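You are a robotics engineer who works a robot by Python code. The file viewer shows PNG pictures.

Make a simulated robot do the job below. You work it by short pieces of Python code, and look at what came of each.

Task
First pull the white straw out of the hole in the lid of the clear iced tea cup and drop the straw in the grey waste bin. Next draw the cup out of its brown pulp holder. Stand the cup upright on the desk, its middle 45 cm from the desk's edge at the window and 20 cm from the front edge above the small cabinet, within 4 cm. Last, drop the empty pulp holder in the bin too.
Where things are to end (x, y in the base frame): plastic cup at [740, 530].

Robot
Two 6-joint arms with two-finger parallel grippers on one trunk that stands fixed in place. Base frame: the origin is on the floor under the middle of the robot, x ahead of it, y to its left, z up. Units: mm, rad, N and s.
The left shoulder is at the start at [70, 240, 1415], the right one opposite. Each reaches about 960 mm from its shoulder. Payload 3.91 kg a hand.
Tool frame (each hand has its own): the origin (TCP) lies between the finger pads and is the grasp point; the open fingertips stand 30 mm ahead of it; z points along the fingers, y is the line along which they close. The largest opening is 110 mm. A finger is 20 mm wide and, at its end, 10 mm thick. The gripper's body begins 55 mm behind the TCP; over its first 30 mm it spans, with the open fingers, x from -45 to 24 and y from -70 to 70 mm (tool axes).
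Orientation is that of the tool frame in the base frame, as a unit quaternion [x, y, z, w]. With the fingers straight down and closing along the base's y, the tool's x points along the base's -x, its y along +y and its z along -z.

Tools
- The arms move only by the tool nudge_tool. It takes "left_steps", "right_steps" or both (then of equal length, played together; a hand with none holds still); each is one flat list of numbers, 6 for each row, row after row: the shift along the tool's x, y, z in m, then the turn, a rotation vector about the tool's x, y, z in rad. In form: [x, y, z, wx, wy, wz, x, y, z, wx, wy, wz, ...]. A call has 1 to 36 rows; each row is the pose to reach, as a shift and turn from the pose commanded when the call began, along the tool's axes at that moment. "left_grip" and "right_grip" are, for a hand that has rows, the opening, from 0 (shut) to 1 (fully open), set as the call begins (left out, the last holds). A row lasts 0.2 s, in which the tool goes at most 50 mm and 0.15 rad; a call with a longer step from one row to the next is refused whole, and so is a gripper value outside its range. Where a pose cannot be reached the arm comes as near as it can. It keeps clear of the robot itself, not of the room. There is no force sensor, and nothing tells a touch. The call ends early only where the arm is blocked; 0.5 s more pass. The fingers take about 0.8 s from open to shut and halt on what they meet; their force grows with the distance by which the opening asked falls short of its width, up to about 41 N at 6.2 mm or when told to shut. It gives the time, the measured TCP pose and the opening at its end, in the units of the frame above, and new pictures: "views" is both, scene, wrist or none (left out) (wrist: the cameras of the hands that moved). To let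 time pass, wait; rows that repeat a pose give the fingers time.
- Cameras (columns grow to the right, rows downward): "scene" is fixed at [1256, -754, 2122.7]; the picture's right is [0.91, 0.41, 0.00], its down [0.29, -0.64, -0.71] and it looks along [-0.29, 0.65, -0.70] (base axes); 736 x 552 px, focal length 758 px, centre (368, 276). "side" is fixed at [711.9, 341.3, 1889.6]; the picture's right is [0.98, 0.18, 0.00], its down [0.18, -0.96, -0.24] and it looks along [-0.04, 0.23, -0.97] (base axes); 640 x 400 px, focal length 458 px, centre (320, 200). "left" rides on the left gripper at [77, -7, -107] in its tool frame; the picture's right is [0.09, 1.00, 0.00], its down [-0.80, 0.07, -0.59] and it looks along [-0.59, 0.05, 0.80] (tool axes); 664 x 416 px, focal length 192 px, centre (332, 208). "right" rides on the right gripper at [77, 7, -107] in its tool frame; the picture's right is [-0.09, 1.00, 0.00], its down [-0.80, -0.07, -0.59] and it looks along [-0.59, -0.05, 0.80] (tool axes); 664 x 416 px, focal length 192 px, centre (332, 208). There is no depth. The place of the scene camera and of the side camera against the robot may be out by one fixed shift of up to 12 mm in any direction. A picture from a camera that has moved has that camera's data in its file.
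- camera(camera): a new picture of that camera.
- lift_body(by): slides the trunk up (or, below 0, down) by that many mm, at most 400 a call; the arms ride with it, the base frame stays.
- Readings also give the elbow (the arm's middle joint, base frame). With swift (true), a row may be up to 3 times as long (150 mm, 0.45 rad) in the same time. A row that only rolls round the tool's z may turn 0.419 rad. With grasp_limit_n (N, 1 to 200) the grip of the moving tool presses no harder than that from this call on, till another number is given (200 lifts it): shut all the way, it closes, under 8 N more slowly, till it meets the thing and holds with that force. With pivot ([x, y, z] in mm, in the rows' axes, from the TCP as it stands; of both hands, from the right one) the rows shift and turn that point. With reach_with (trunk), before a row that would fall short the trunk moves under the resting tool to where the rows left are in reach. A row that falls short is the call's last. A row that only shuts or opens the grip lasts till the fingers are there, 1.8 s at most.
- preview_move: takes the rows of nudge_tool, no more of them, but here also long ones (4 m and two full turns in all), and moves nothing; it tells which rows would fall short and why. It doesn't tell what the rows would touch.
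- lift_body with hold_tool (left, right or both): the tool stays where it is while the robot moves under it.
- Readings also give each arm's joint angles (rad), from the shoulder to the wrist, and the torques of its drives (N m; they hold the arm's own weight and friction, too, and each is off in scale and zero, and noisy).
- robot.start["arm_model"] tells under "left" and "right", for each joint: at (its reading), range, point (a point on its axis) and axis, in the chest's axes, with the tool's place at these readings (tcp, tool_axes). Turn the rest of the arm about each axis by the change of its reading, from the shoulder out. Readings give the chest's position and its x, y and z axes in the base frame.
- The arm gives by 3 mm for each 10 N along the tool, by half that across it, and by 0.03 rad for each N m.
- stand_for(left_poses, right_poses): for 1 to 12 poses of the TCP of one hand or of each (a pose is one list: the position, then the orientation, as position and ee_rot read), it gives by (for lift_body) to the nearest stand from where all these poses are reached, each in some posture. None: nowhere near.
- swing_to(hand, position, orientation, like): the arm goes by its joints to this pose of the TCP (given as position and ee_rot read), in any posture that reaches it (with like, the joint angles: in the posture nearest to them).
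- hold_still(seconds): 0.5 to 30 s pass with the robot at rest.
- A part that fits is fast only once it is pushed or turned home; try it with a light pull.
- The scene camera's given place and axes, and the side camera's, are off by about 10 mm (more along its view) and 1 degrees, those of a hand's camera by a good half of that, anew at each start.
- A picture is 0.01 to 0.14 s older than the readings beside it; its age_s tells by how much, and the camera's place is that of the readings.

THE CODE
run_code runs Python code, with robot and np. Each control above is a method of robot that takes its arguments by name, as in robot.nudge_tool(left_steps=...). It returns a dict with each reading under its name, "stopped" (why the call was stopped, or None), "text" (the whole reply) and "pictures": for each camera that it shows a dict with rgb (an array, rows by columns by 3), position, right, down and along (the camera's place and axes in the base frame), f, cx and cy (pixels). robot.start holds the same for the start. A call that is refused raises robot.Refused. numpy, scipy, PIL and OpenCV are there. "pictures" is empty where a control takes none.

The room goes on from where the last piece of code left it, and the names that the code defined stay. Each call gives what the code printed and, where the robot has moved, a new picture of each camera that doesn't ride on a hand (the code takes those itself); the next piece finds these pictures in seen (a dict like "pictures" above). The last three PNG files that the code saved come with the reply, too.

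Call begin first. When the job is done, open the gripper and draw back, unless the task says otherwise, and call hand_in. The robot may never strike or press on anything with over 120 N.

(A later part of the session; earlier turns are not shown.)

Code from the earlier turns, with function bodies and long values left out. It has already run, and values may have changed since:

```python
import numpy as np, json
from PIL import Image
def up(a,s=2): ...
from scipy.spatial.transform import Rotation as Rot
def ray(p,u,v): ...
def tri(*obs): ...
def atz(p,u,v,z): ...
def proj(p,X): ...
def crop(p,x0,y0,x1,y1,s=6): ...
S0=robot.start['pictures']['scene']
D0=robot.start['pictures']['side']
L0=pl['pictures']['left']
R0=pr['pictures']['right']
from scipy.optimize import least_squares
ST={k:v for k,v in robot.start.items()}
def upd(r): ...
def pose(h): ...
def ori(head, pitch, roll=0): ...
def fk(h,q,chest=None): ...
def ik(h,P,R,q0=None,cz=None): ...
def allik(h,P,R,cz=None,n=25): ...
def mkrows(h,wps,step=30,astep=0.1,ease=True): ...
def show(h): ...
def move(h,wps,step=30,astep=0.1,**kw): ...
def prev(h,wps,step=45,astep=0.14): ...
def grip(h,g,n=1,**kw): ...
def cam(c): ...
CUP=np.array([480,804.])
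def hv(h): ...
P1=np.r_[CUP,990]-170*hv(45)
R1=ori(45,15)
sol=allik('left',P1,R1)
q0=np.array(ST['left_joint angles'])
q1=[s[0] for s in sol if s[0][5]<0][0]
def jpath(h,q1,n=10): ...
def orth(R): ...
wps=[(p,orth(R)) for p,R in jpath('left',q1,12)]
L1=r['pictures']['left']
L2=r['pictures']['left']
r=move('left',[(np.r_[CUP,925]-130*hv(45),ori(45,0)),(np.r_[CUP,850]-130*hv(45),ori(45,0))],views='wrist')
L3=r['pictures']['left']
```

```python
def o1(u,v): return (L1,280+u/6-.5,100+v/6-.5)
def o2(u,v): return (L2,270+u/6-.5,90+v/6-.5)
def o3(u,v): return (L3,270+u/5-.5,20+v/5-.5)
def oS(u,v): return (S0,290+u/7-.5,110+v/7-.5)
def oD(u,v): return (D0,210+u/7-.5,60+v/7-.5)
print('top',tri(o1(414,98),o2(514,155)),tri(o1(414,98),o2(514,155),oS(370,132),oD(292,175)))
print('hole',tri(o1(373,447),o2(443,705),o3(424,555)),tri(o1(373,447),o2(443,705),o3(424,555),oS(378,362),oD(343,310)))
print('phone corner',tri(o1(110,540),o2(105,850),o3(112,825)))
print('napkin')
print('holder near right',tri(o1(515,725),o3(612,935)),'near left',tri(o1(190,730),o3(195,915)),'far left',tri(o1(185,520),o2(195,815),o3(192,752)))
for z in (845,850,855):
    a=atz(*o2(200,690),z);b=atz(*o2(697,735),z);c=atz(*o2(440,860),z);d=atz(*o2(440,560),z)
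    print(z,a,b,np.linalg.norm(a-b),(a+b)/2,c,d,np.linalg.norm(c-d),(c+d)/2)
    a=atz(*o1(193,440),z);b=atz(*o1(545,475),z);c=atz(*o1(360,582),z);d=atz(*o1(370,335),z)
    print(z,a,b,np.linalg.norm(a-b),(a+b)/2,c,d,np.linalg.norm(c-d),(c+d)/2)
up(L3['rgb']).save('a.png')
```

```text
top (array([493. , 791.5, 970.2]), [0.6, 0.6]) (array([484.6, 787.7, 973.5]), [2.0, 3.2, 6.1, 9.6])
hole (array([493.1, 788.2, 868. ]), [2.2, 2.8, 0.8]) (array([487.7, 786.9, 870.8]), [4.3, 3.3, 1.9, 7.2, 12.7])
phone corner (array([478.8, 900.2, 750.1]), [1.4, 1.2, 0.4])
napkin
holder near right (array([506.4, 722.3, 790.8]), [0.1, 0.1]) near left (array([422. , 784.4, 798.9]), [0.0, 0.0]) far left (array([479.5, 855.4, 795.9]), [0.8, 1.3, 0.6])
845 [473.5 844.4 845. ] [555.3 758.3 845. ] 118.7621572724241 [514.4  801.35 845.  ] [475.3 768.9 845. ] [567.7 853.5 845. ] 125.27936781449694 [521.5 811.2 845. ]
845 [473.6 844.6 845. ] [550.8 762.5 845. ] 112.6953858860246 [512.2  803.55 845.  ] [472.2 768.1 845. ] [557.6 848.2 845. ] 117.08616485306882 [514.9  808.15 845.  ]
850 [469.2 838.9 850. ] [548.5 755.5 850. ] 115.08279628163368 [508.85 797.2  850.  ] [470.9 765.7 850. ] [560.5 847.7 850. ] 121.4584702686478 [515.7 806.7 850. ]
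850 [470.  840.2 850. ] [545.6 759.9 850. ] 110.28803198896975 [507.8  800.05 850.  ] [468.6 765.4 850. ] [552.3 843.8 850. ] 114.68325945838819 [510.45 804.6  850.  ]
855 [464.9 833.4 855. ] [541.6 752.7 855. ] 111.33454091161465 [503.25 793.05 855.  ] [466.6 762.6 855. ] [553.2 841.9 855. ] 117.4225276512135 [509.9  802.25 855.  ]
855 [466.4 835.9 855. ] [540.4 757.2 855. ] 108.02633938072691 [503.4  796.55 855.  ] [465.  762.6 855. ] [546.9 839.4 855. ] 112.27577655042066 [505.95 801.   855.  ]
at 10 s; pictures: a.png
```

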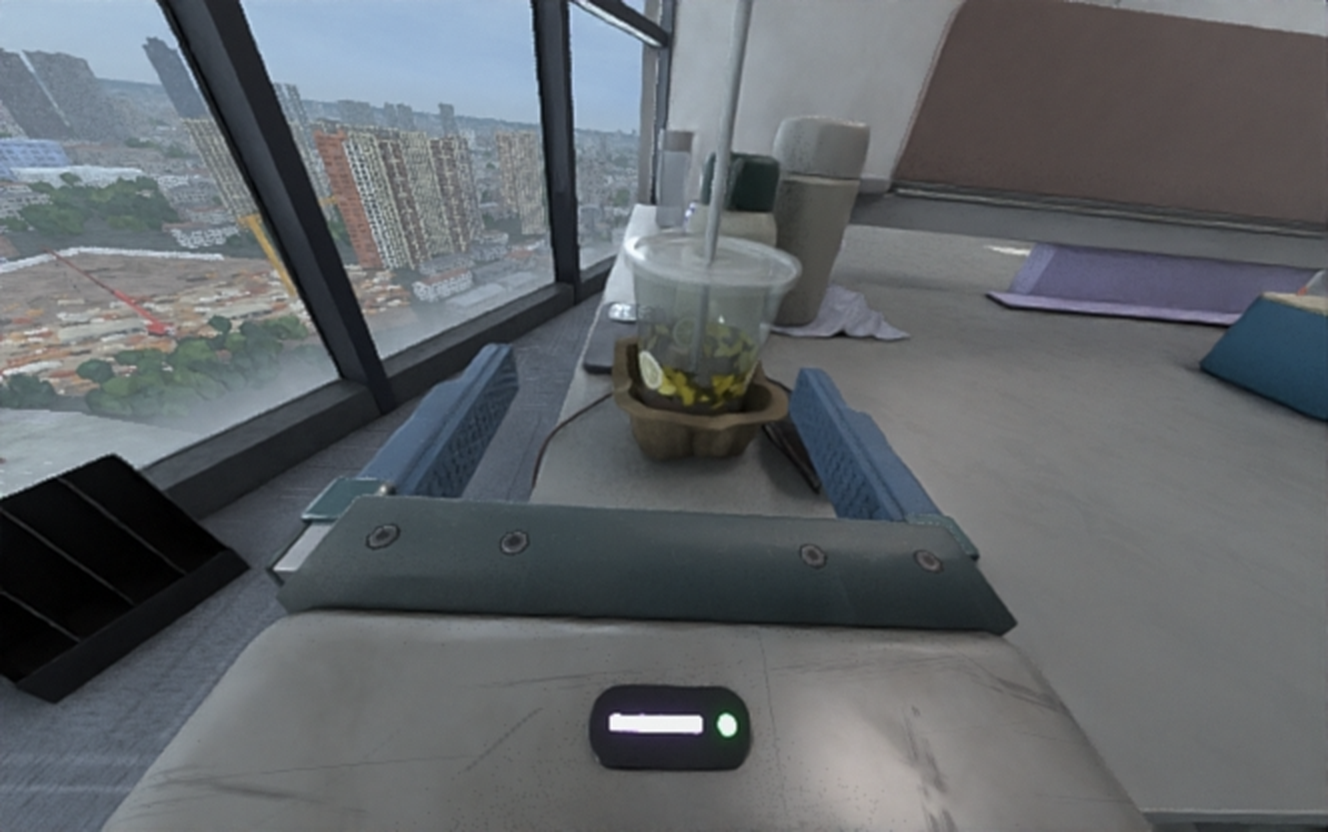

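```python
from PIL import ImageDraw
def tp(h,v): p,R=pose(h);return p+R@np.array(v,float)
def mark(p,pts,box,s=6,col=(255,0,0)):
    im=crop(p,*box,s);d=ImageDraw.Draw(im)
    for X in pts:
        u,v=proj(p,X);x=(u+.5-box[0])*s;y=(v+.5-box[1])*s
        d.ellipse([x-3,y-3,x+3,y+3],fill=col)
    return im
tips=[tp('left',(a,b,30)) for a in(-10,10) for b in(-65,-55,55,65)]
mark(L3,tips,(220,150,440,270),6).save('a.png')
mark(seen['scene'],tips,(220,130,340,220),8).save('b.png')
mark(seen['side'],tips,(140,80,260,190),8).save('c.png')
S3=seen['scene'];D3=seen['side'];T3=pose('left')
```

```text
at 10 s; pictures: a.png, b.png, c.png
```

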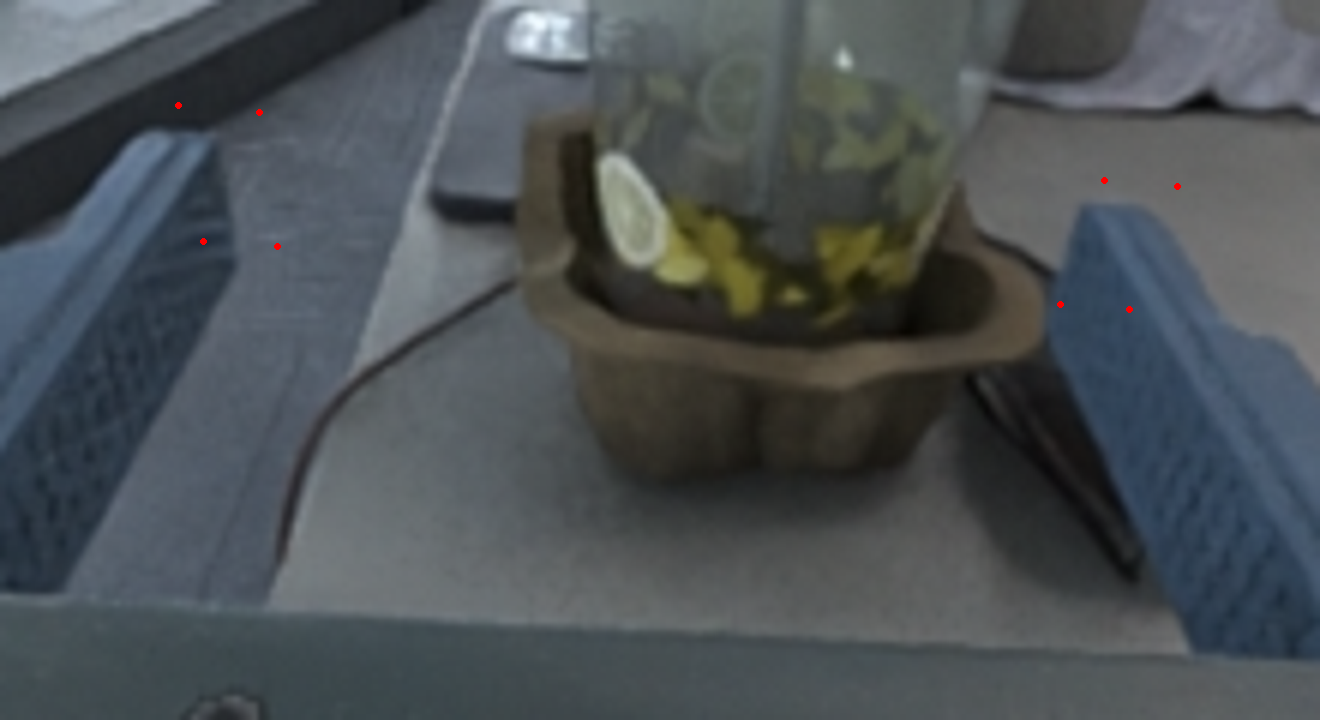

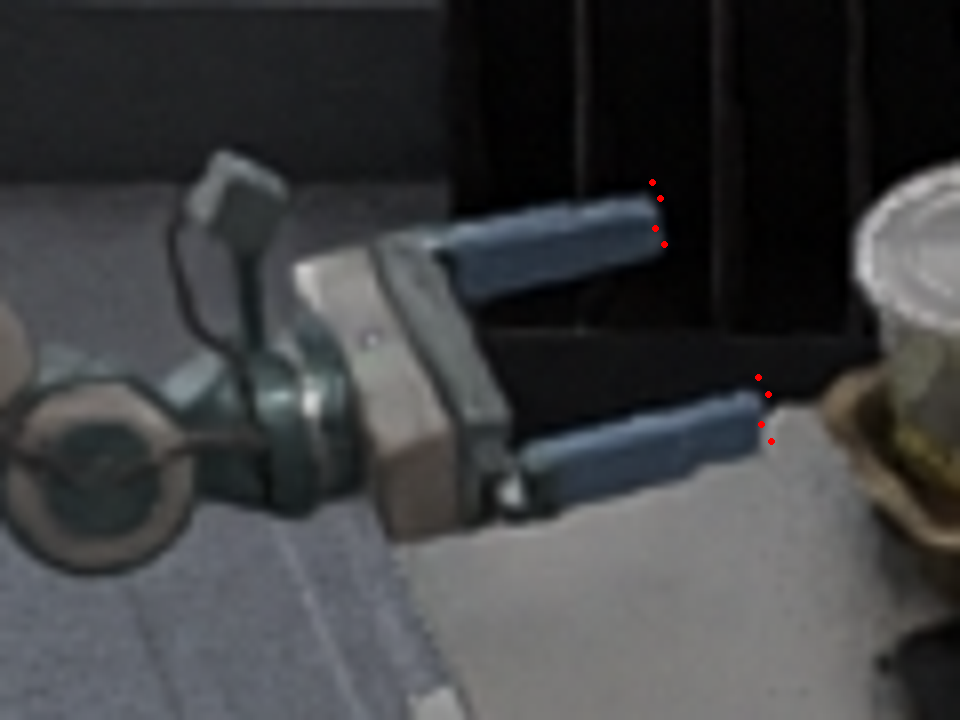

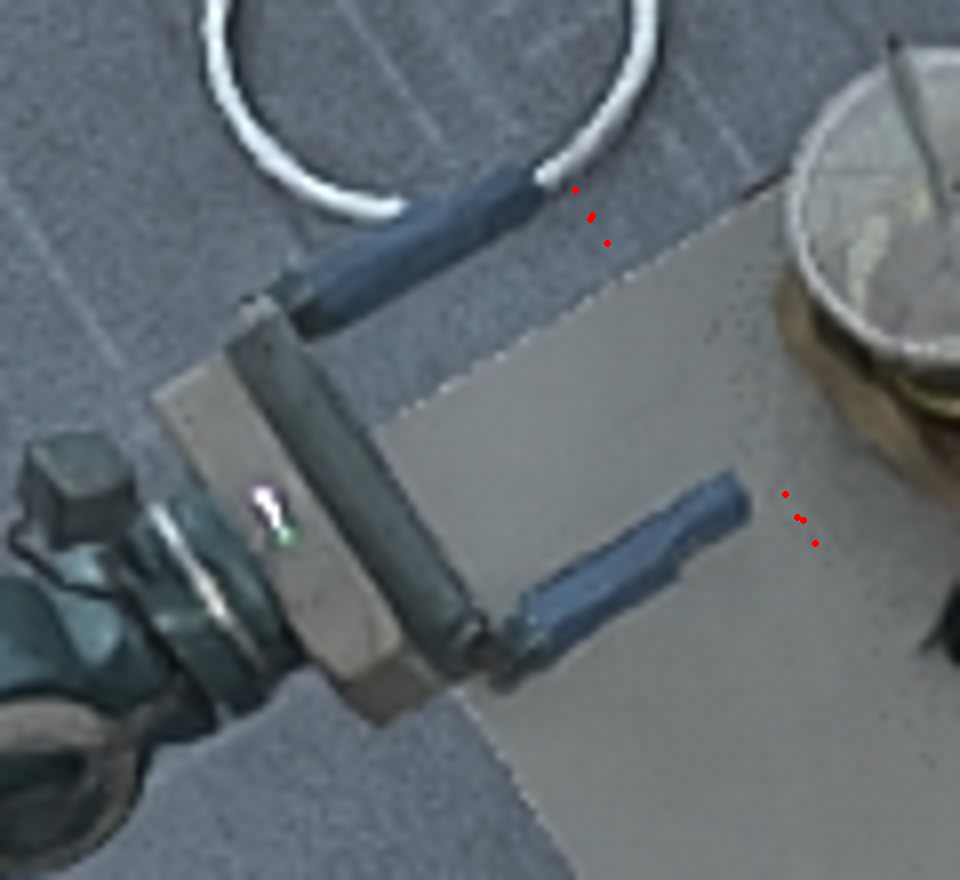

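```python
def corr(p,c):
    B=np.column_stack([p['right'],p['down'],p['along']]);q=dict(p)
    B2=B@Rot.from_rotvec(c[3:]).as_matrix()
    q['position']=np.array(p['position'])+B@c[:3];q['right'],q['down'],q['along']=B2.T;return q
def T(pose_,v): return pose_[0]+pose_[1]@np.array(v,float)
known=[('L',L3,220+215/6-.5,150+135/6-.5,T(T3,(10,-55,30))),('L',L3,220+238/6-.5,150+265/6-.5,T(T3,(-10,-55,30))),
('L',L3,220+1082/6-.5,150+207/6-.5,T(T3,(10,55,30))),('L',L3,220+1050/6-.5,150+322/6-.5,T(T3,(-10,55,30))),
('S',S3,220+657/8-.5,130+222/8-.5,T(T3,(0,-60,30))),('S',S3,220+760/8-.5,130+420/8-.5,T(T3,(0,60,30))),
('D',D3,140+530/8-.5,80+187/8-.5,T(T3,(0,-60,30))),('D',D3,140+740/8-.5,80+493/8-.5,T(T3,(0,60,30)))]
TR0=(np.array(robot.start['right_position']),Rot.from_quat(robot.start['right_ee_rot']).as_matrix())
TL0=(np.array(robot.start['left_position']),Rot.from_quat(robot.start['left_ee_rot']).as_matrix())
known+=[('S',S0,346/2-.5,947/2-.5,T(TR0,(0,-60,30))),('S',S0,562/2-.5,230/2-.5,T(TL0,(0,-60,30))),('D',D0,333/2-.5,122/2-.5,T(TL0,(0,-60,30)))]
def h2(p,u,v): return (p,u/2-.5,v/2-.5)
LM={'top':[('L',)+o1(414,98),('L',)+o2(514,155),('S',)+oS(370,132),('D',)+oD(292,175)],
'hole':[('L',)+o1(373,447),('L',)+o2(443,705),('L',)+o3(424,555),('S',)+oS(378,362),('D',)+oD(343,310)],
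'corner':[('S',)+h2(S0,537,386),('D',)+h2(D0,360,276),('L',L0,223,114)],
'napkin':[('S',)+h2(S0,903,481),('D',)+h2(D0,780,336),('L',)+h2(L1,864,331),('L',)+h2(L3,910,337)],
'purple':[('S',)+h2(S0,1101,576),('D',)+h2(D0,999,428),('L',)+h2(L1,970,281),('L',)+h2(L3,1003,304)],
'estop':[('S',)+h2(S0,273,908),('D',)+h2(D0,285,740),('L',L0,64.5,29)],
'ring':[('D',)+h2(D0,388,164)],
'phone':[('L',)+o1(110,540),('L',)+o2(105,850),('L',)+o3(112,825)],
}
del LM['ring']
names=list(LM)
X0=np.array([tri(*[o[1:] for o in LM[n]])[0] for n in names])
def res(x,verbose=False):
    C={'L':x[0:6],'S':x[6:12],'D':x[12:18]};X=x[18:].reshape(-1,3);r=[]
    for k,p,u,v,P in known:
        e=proj(corr(p,C[k]),P)-[u,v];r+=list(e)
        if verbose: print('known',k,e.round(1))
    for n,P in zip(names,X):
        for k,p,u,v in LM[n]:
            e=proj(corr(p,C[k]),P)-[u,v];r+=list(e)
            if verbose: print(n,k,e.round(1))
    r+=list(C['L'][:3]/4)+list(C['L'][3:]/.008)
    for k in 'SD': r+=list(C[k][:3]/12)+list(C[k][3:]/.015)
    return np.array(r)
s=least_squares(res,np.r_[np.zeros(18),X0.ravel()],loss='soft_l1',x_scale='jac');res(s.x,True)
CC={'left':s.x[:6],'scene':s.x[6:12],'side':s.x[12:18]};print(CC)
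for n,P in zip(names,s.x[18:].reshape(-1,3)): print(n,P.round(1))
```

```text
known L [ 0.3 -0.1]
known L [0.2 0.9]
known L [ 0.7 -1.3]
known L [-1.2  0.4]
known S [-0.6 -0.2]
known S [-0.3 -0.1]
known D [ 0.3 -0.7]
known D [ 0.1 -0.3]
known S [ 0.1 -0.3]
known S [ 0.1 -0.4]
known D [0.1 0.2]
top L [0.  0.4]
top L [-0.1 -0.5]
top S [0.1 1.2]
top D [ 0.1 -0.2]
hole L [-1.   1.3]
hole L [-0.1 -1.2]
hole L [ 0.2 -0.1]
hole S [0.5 0.1]
hole D [-0.1  1.5]
corner S [-0.4  0.2]
corner D [-0.2 -0.1]
corner L [0.1 0.2]
napkin S [-0.2  0.1]
napkin D [-0.   1.4]
napkin L [-0.2 -0.3]
napkin L [-0.4 -0.5]
purple S [ 0.5 -0.2]
purple D [-0.1 -1.1]
purple L [0.1 0.5]
purple L [0.9 0.6]
estop S [ 0.  -0.1]
estop D [0.  0.2]
estop L [ 0.1 -0.1]
phone L [ 0.3 -0.2]
phone L [-0.2  0.1]
phone L [-0.  0.]
{'left': array([ 2.61730381, -4.28468331,  3.8223863 , -0.00695549,  0.00627542,
        0.00507085]), 'scene': array([ 5.51541682e+00, -1.29241362e+01,  1.01189651e+01, -3.43065379e-03,
       -9.59139253e-04, -7.25297433e-03]), 'side': array([ 1.03518946e+01, -2.59606940e+00,  1.31739679e+01, -6.32119277e-03,
        5.82652089e-03, -1.18146313e-02])}
top [492.6 786.2 972.4]
hole [495.5 785.8 869.9]
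corner [283.7 711.5 742.7]
napkin [838.6 729.1 754.2]
purple [1127.5  669.7  752.6]
estop [191.   46.9 262. ]
phone [483.8 896.8 752.2]
at 10 s; pictures: none, as the robot has not moved
```

```python
def cc(p,n): return corr(p,CC[n]) if n in CC else p
CUP=np.array([495,786.])
r=move('left',[(np.r_[CUP,935]-130*hv(45),ori(45,0)),(np.r_[CUP,935]-50*hv(45),ori(45,0))],views='wrist',left_grip=0.4)
L4=cc(r['pictures']['left'],'left')
mark(L4,[(492.6,786.2,972.4),(495.5,785.8,869.9),(493.7,786,935),tp('left',(0,0,50)),tp('left',(0,0,0))],(250,60,420,260),5).save('a.png')
```

```text
left t 11.5 pos [459.1 748.8 938.4] head 44.7 pitch 0.3 y_z 0.004 gap 44.1 q [-0.227, 0.745, 0.0, 1.223, -1.405, -0.686, -0.766] elbow [20.7, 516.3, 1115.0] cz 1415.4 stopped None
at 12 s; pictures: scene, side, a.png
```

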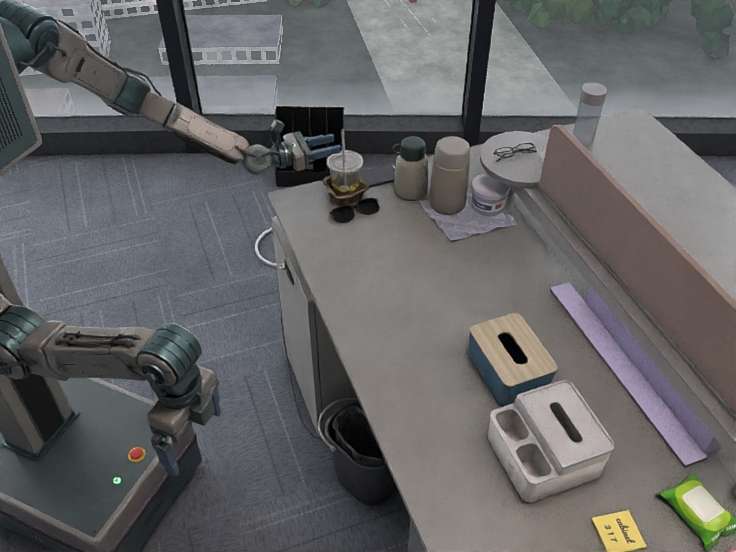

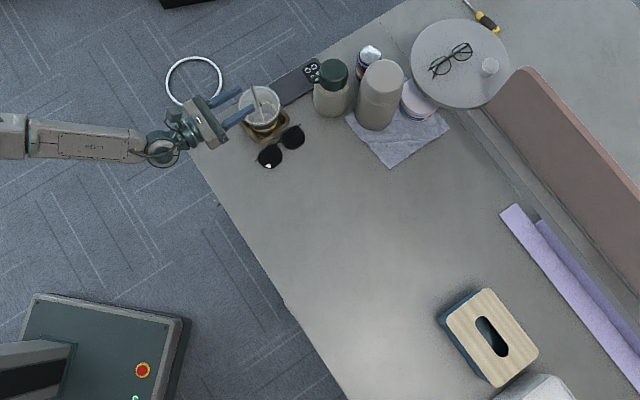

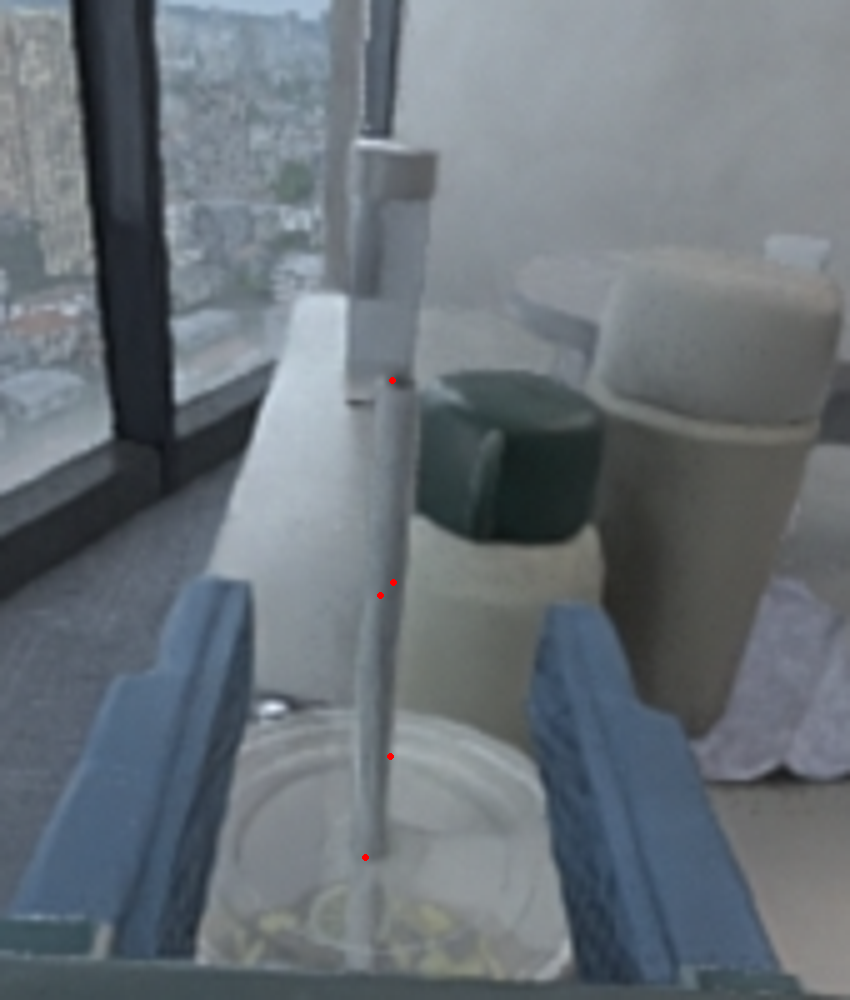

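```python
r=move('left',[(np.array([494,786,936.])-4*hv(45),ori(45,0))],step=15,views='wrist')
r=grip('left',0.2,views='wrist')
L5=cc(r['pictures']['left'],'left')
mark(L5,[(492.6,786.2,972.4),(495.5,785.8,869.9),(493.7,786,935),tp('left',(0,0,0))],(250,100,420,270),5).save('a.png')
crop(cam('side'),200,60,320,170,7).save('b.png')
```

```text
left t 13.5 pos [493.1 782.2 934.1] head 44.9 pitch 0.1 y_z -0.001 gap 44.1 q [-0.073, 0.73, 0.0, 1.035, -1.553, -0.595, -0.661] elbow [65.1, 513.4, 1107.3] cz 1413.9 stopped None
left t 14.3 pos [493.2 781.6 934.2] head 45.4 pitch 0.2 y_z -0.002 gap 22.2 q [-0.07, 0.726, 0.0, 1.037, -1.538, -0.599, -0.679] elbow [68.5, 510.3, 1108.7] cz 1413.9 stopped None
at 14 s; pictures: scene, side, a.png, b.png
```

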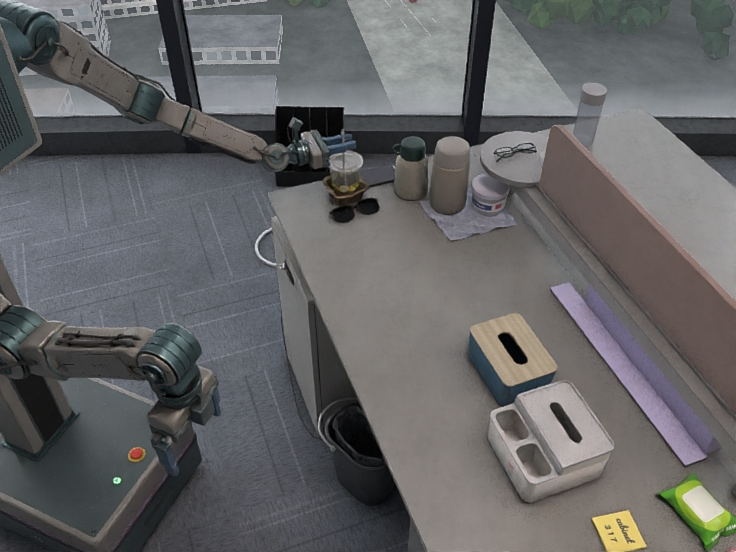

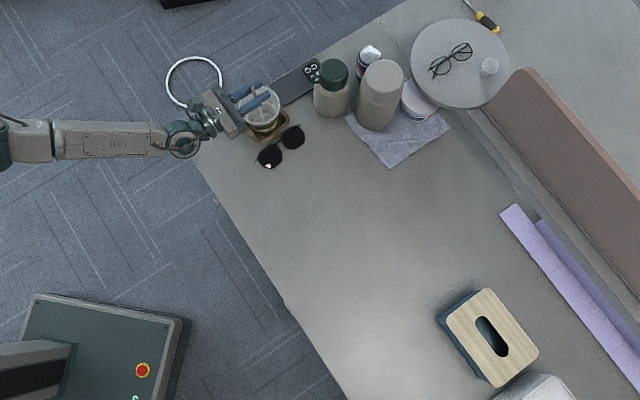

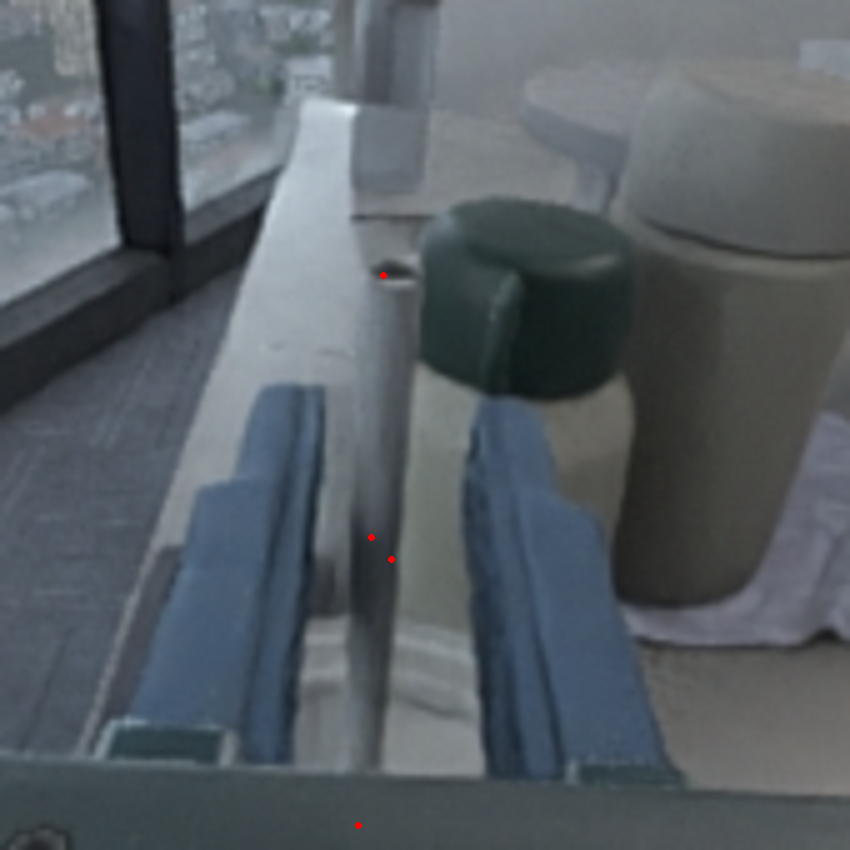

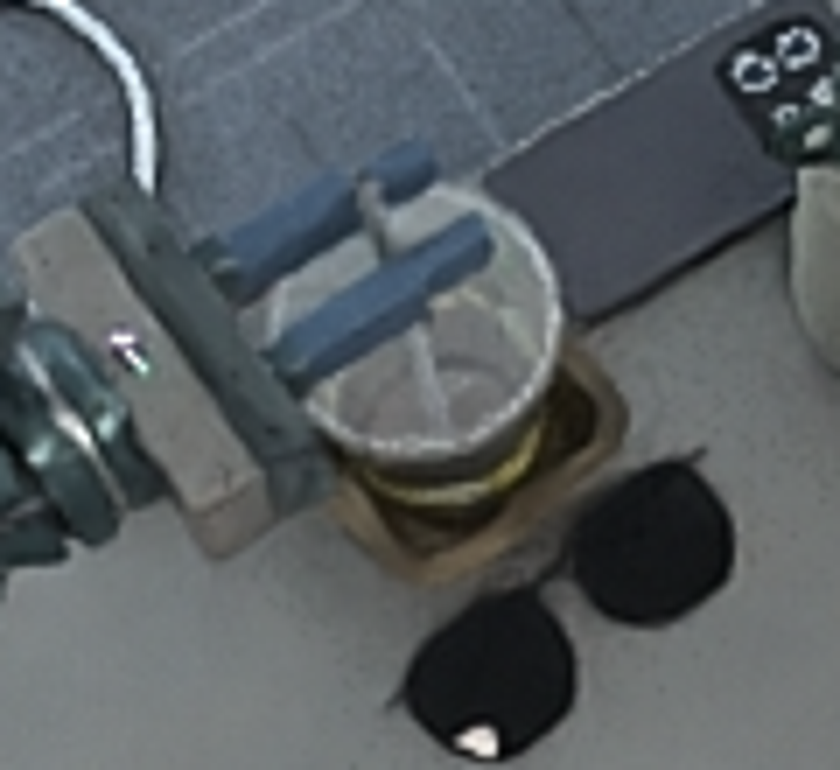

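```python
r=upd(robot.nudge_tool(left_steps=[0,-0.002,0,0,0,0]));show('left')
r=grip('left',0.0,n=1,grasp_limit_n=15,views='wrist')
r=upd(robot.hold_still(seconds=0.5));show('left')
a=crop(cam('scene'),290,90,400,230,5)
p,R=pose('left');PS=p.copy()
r=move('left',[(p+[0,0,30],R)],step=6,views='both')
b=crop(r['pictures']['scene'],290,90,400,230,5)
Image.fromarray(np.hstack([a,b])).save('a.png')
crop(r['pictures']['left'],250,100,420,270,5).save('b.png')
```

```text
left t 14.9 pos [491.8 784.1 934.9] head 45.2 pitch 0.3 y_z -0.002 gap 22.2 q [-0.073, 0.731, 0.0, 1.037, -1.536, -0.599, -0.675] elbow [64.1, 514.3, 1109.8] cz 1413.9 stopped None
left t 16.7 pos [491.3 784.2 934.1] head 45.3 pitch 0.1 y_z 0.001 gap 5.5 q [-0.073, 0.731, 0.0, 1.035, -1.539, -0.599, -0.668] elbow [64.1, 514.3, 1109.8] cz 1413.9 stopped None
left t 17.2 pos [492.1 785.8 933.6] head 45.3 pitch 0.4 y_z -0.000 gap 5.8 q [-0.072, 0.731, 0.0, 1.033, -1.539, -0.595, -0.668] elbow [67.6, 514.3, 1112.5] cz 1413.9 stopped None
left t 18.6 pos [492.7 783.8 964.4] head 45.2 pitch 0.4 y_z 0.000 gap 5.8 q [-0.124, 0.785, 0.0, 1.145, -1.37, -0.611, -0.798] elbow [54.3, 528.8, 1126.8] cz 1413.9 stopped None
at 19 s; pictures: scene, side, a.png, b.png
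```

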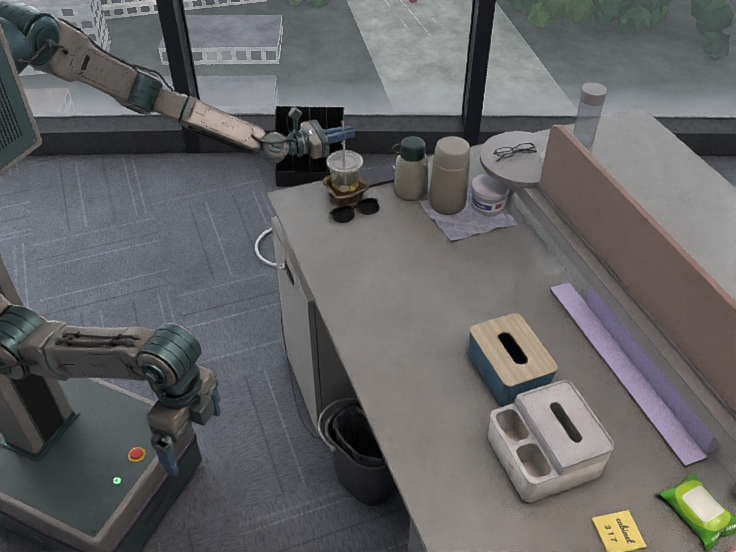

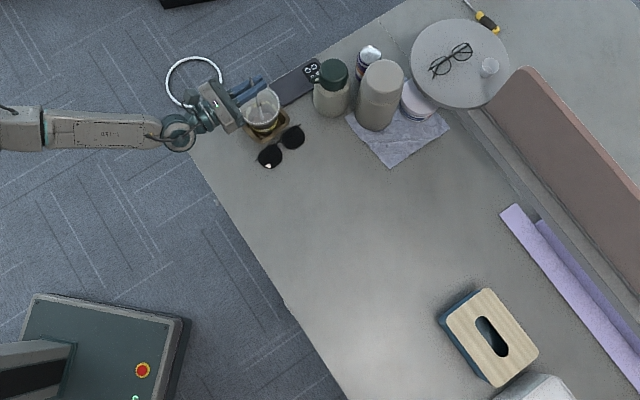

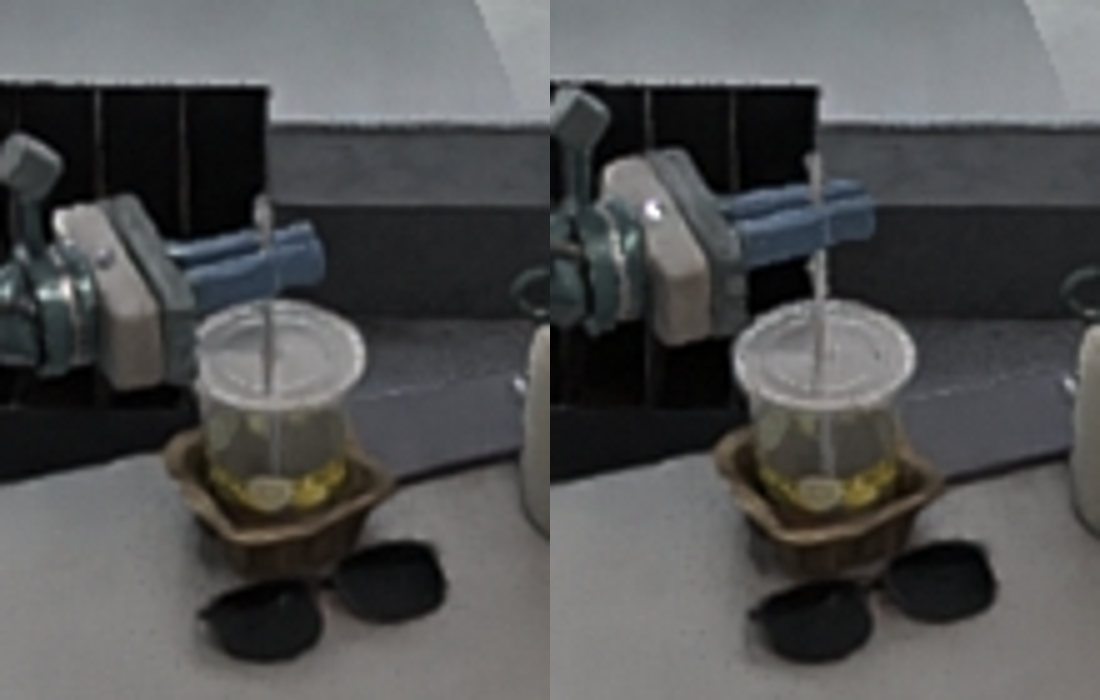

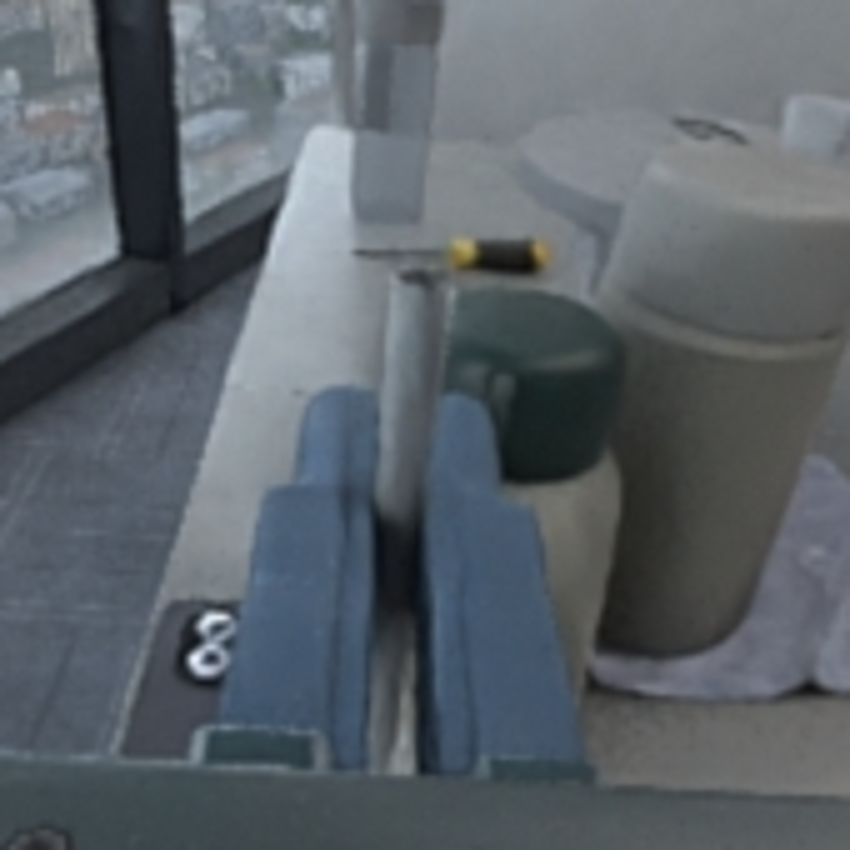

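```python
p,R=pose('left')
r=move('left',[(p+[-3,0,125],R)],step=8,views='both')
crop(r['pictures']['scene'],280,50,410,230,5).save('a.png')
crop(r['pictures']['side'],190,30,320,170,6).save('b.png')
S5=cc(r['pictures']['scene'],'scene');D5=cc(r['pictures']['side'],'side');T5=pose('left')
```

```text
left t 22.8 pos [ 486.5  782.6 1089.6] head 45.2 pitch 0.4 y_z 0.000 gap 5.8 q [-0.37, 1.117, 0.0, 1.511, -0.834, -0.813, -1.014] elbow [24.8, 610.5, 1240.3] cz 1413.9 stopped None
Traceback (most recent call last):
  File "code15", line 5, in <module>
    crop(r['pictures']['side'],190,30,320,170,6).save('b.png')
         ~~~~~~~~~~~~~^^^^^^^^
KeyError: 'side'
at 23 s; pictures: scene, side, a.png
```

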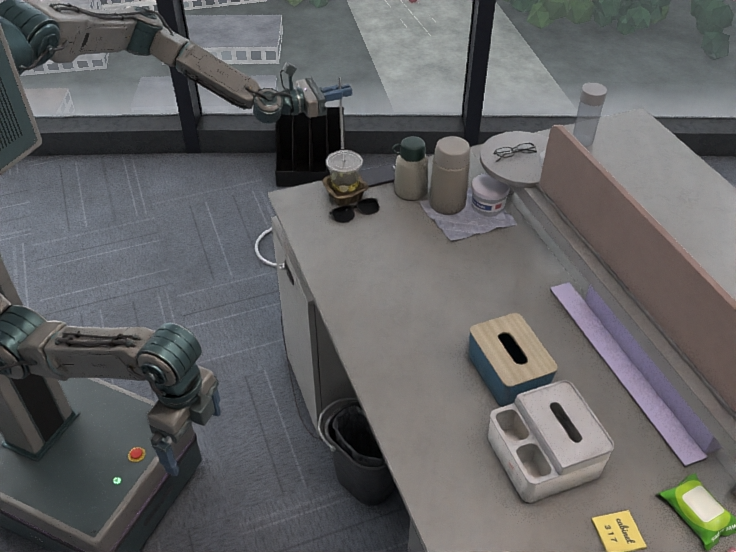

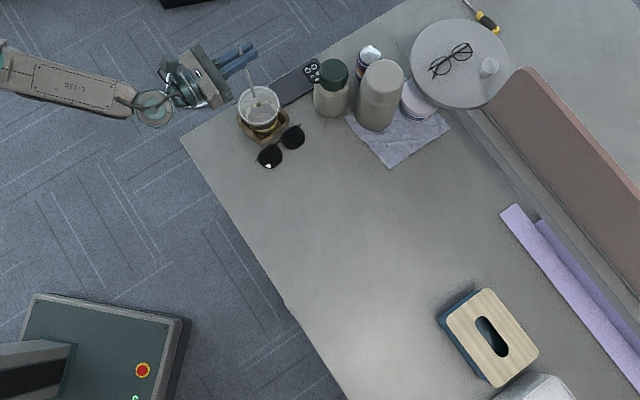

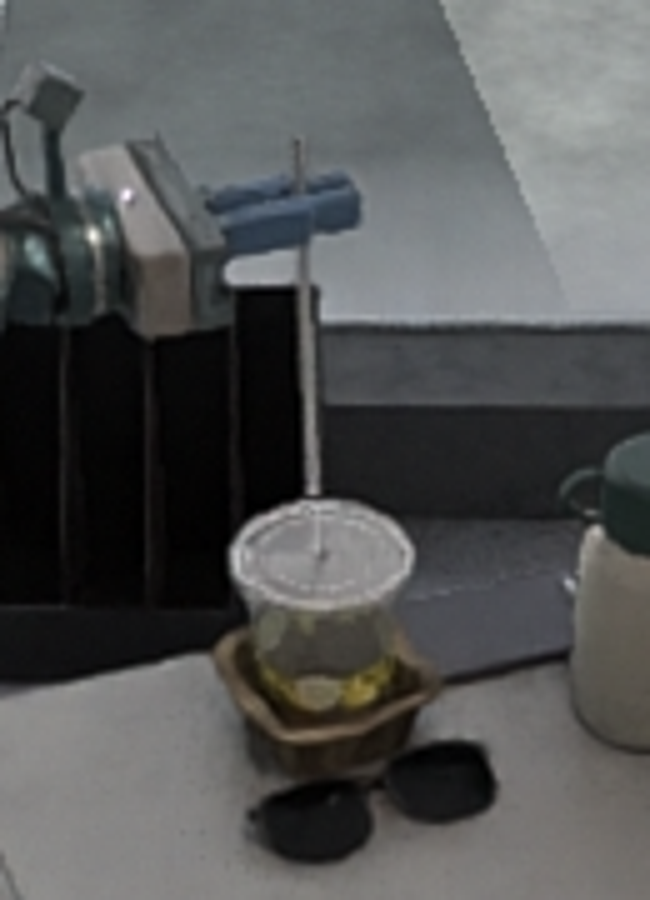

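```python
S5=cc(seen['scene'],'scene');D5=cc(seen['side'],'side');T5=pose('left')
bot=tri((S5,342.5,149),(D5,252.5,88));print(bot,T5[1].T@(bot[0]-T5[0]))
Sc=cc(S0,'scene');Dc=cc(D0,'side')
for uv in [(537,386),(700,765),(850,1100)]: print('edge S',atz(Sc,uv[0]/2,uv[1]/2,745))
for uv in [(360,276),(580,620),(693,798),(640,108),(810,2)]: print('edge D',atz(Dc,uv[0]/2,uv[1]/2,745))
print(tri((Sc,290+260/6,380+412/6),(R0,420+337/7,422/7)))
for uv in [(215,290),(390,140),(430,520),(570,510)]: print('rim',atz(Sc,290+uv[0]/6,380+uv[1]/6,290))
print('foot',atz(Sc,290+480/6,380+750/6,0),atz(Sc,290+300/6,380+610/6,0))
q=None
for P,R,cz in [((480,760,1110),ori(45,0),1414),((520,500,1080),ori(35,0),1414),((560,230,1050),ori(35,0),1414),((560,230,1050),ori(35,25),1414),((560,230,550),ori(35,25),914),((740,370,480),ori(35,0),914),((740,370,430),ori(35,0),914)]:
    q,e,pts=ik('left',np.array(P,float),R,q,cz);print(P,q.round(2),round(e,1),pts[3].round(),pts[5].round())
```

```text
(array([474.4, 820.9, 882.1]), [0.4, 0.4]) [-207.36262455  -35.65478479   19.97569175]
edge S [288.1 708.9 745. ]
edge S [792.8 194.6 745. ]
edge S [1090.2 -100.9  745. ]
edge D [286.7 709.5 745. ]
edge D [660.  335.2 745. ]
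edge D [828.8 164.8 745. ]
edge D [ 600. 1022.  745.]
edge D [ 805.1 1234.   745. ]
(array([678.7, 311.2, 233.1]), [3.3, 3.3])
rim [647.6 326.9 290. ]
rim [686.4 439.5 290. ]
rim [792.1 257.4 290. ]
rim [848.  288.7 290. ]
foot [797.3 305.5   0. ] [679.8 338.5   0. ]
(480, 760, 1110) [-0.45  1.19  0.    1.61 -0.77 -0.91 -1.  ] 0.0 [  22.  620. 1269.] [ 346.  626. 1110.]
(520, 500, 1080) [-0.23  0.53  0.    1.94 -0.97 -0.8  -1.69] 0.0 [   8.  447. 1067.] [ 364.  391. 1080.]
(560, 230, 1050) [-0.12 -0.35  0.    1.81 -1.74 -0.54 -1.78] 0.0 [  45.   98. 1030.] [ 404.  121. 1050.]
(560, 230, 1050) [-0.04 -0.38  0.    1.97 -0.95 -0.88 -2.56] 0.0 [  74.   87. 1033.] [ 419.  131. 1130.]
(560, 230, 550) [-0.04 -0.38  0.    1.97 -0.95 -0.88 -2.56] 0.0 [ 74.  87. 533.] [419. 131. 630.]
(740, 370, 480) [ 0.35  0.04  0.    1.12 -1.68 -0.6  -1.39] 0.0 [228. 254. 536.] [584. 261. 480.]
(740, 370, 430) [ 0.38  0.03  0.    0.93 -1.9  -0.64 -1.12] 0.0 [242. 253. 542.] [584. 261. 430.]
at 23 s; pictures: none, as the robot has not moved
```

```python
p,R=pose('left')
wps=[(p+[0,0,25],R),((500,520,1110),ori(35,0)),((550,250,1080),ori(25,0))]
prev('left',wps)
r=move('left',wps,step=28,views='both')
S6=cc(r['pictures']['scene'],'scene');D6=cc(cam('side'),'side');T6=pose('left')
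u,v=proj(S6,T6[0]).astype(int);mark(S6,[T(T6,(-180,0,0))],(u-60,v-50,u+60,v+120),5).save('a.png')
u,v=proj(D6,T6[0]).astype(int);mark(D6,[T(T6,(-180,0,0))],(u-60,v-60,u+60,v+60),6).save('b.png')
```

```text
left hand would fall short: row 14 (row 14: the arm would meet the robot's body; short by 12.0 mm and 0.0 rad; the last pose is in reach with the trunk moved by -500.0 mm; with reach_with the robot looks for a place from which the rows are in reach)
left t 28.2 pos [ 548.5  257.8 1078. ] head 25.1 pitch -0.0 y_z -0.007 gap 5.8 q [-0.175, -0.22, 0.0, 1.986, -1.234, -0.414, -2.18] elbow [20.6, 150.0, 1016.3] cz 1414.0 stopped None
at 28 s; pictures: scene, side, a.png, b.png
```

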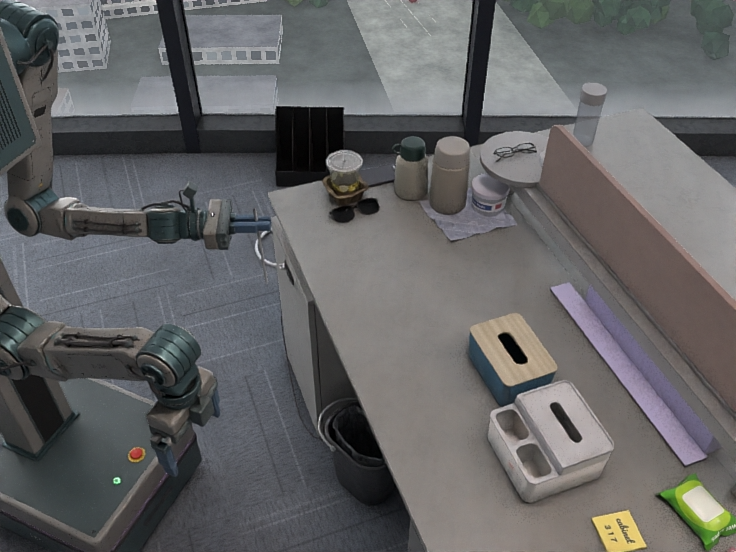

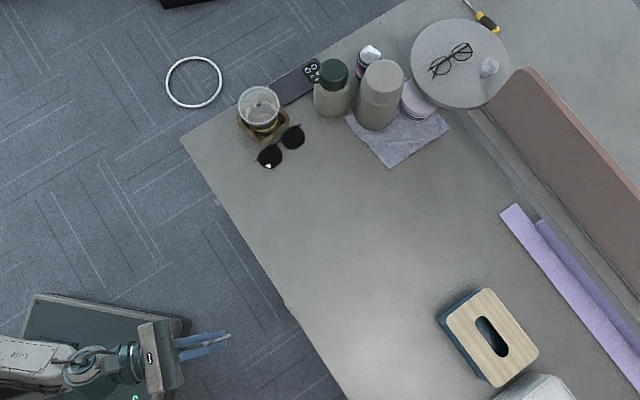

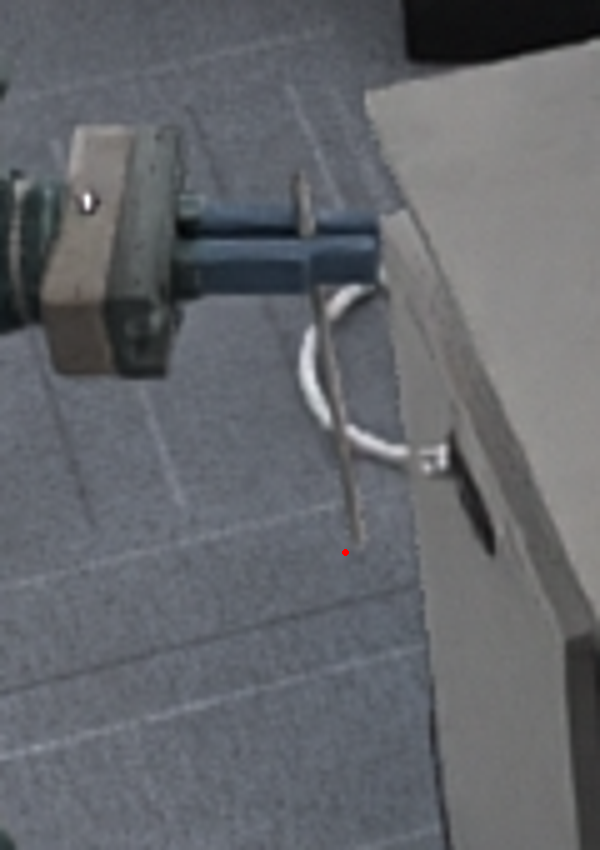

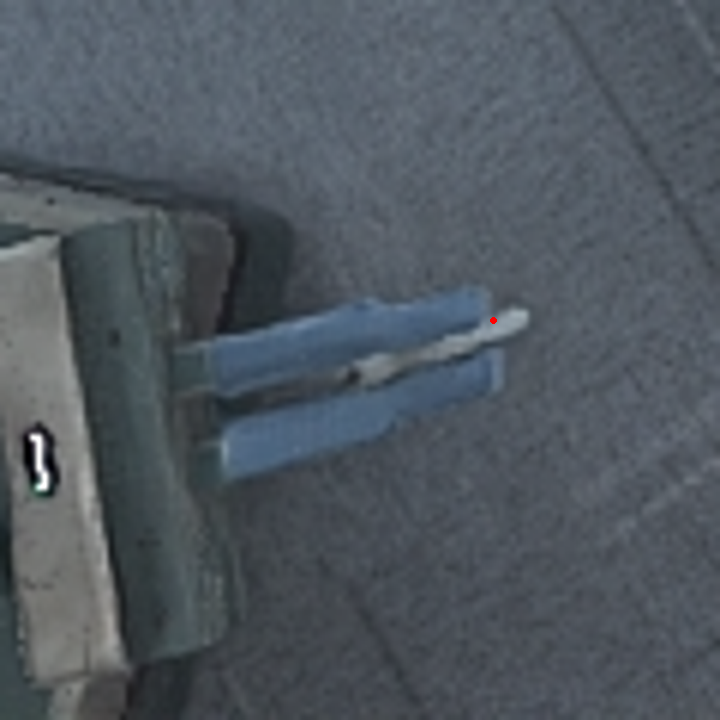

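```python
wps=[((555,255,1060),ori(12,25))]
prev('left',wps)
r=move('left',wps,step=28,views='wrist')
B1=cc(r['pictures']['left'],'left')
r=upd(robot.lift_body(by=-300));show('left');show('right')
B2=cc(cam('left'),'left')
up(B1['rgb']).save('a.png');up(B2['rgb']).save('b.png')
```

```text
every row is in reach
left t 29.7 pos [ 553.   257.7 1059.1] head 12.3 pitch 24.7 y_z -0.001 gap 5.8 q [-0.103, -0.082, 0.0, 2.112, -0.286, -0.878, -2.944] elbow [45.3, 209.9, 1006.0] cz 1413.5 stopped None
left t 34.1 pos [555.  256.2 760.4] head 12.3 pitch 24.7 y_z -0.001 gap 5.8 q [-0.101, -0.079, 0.0, 2.105, -0.284, -0.874, -2.941] elbow [50.1, 208.7, 709.0] cz 1115.5 stopped None
right t 34.1 pos [ 725.1 -239.8  801.6] head 0.0 pitch 90.0 y_z 0.000 gap 109.8 q [0.84, 0.0, 0.0, 1.176, -0.002, -2.012, 0.0] elbow [390.3, -240.7, 857.9] cz 1115.5 stopped None
at 34 s; pictures: scene, side, a.png, b.png
```

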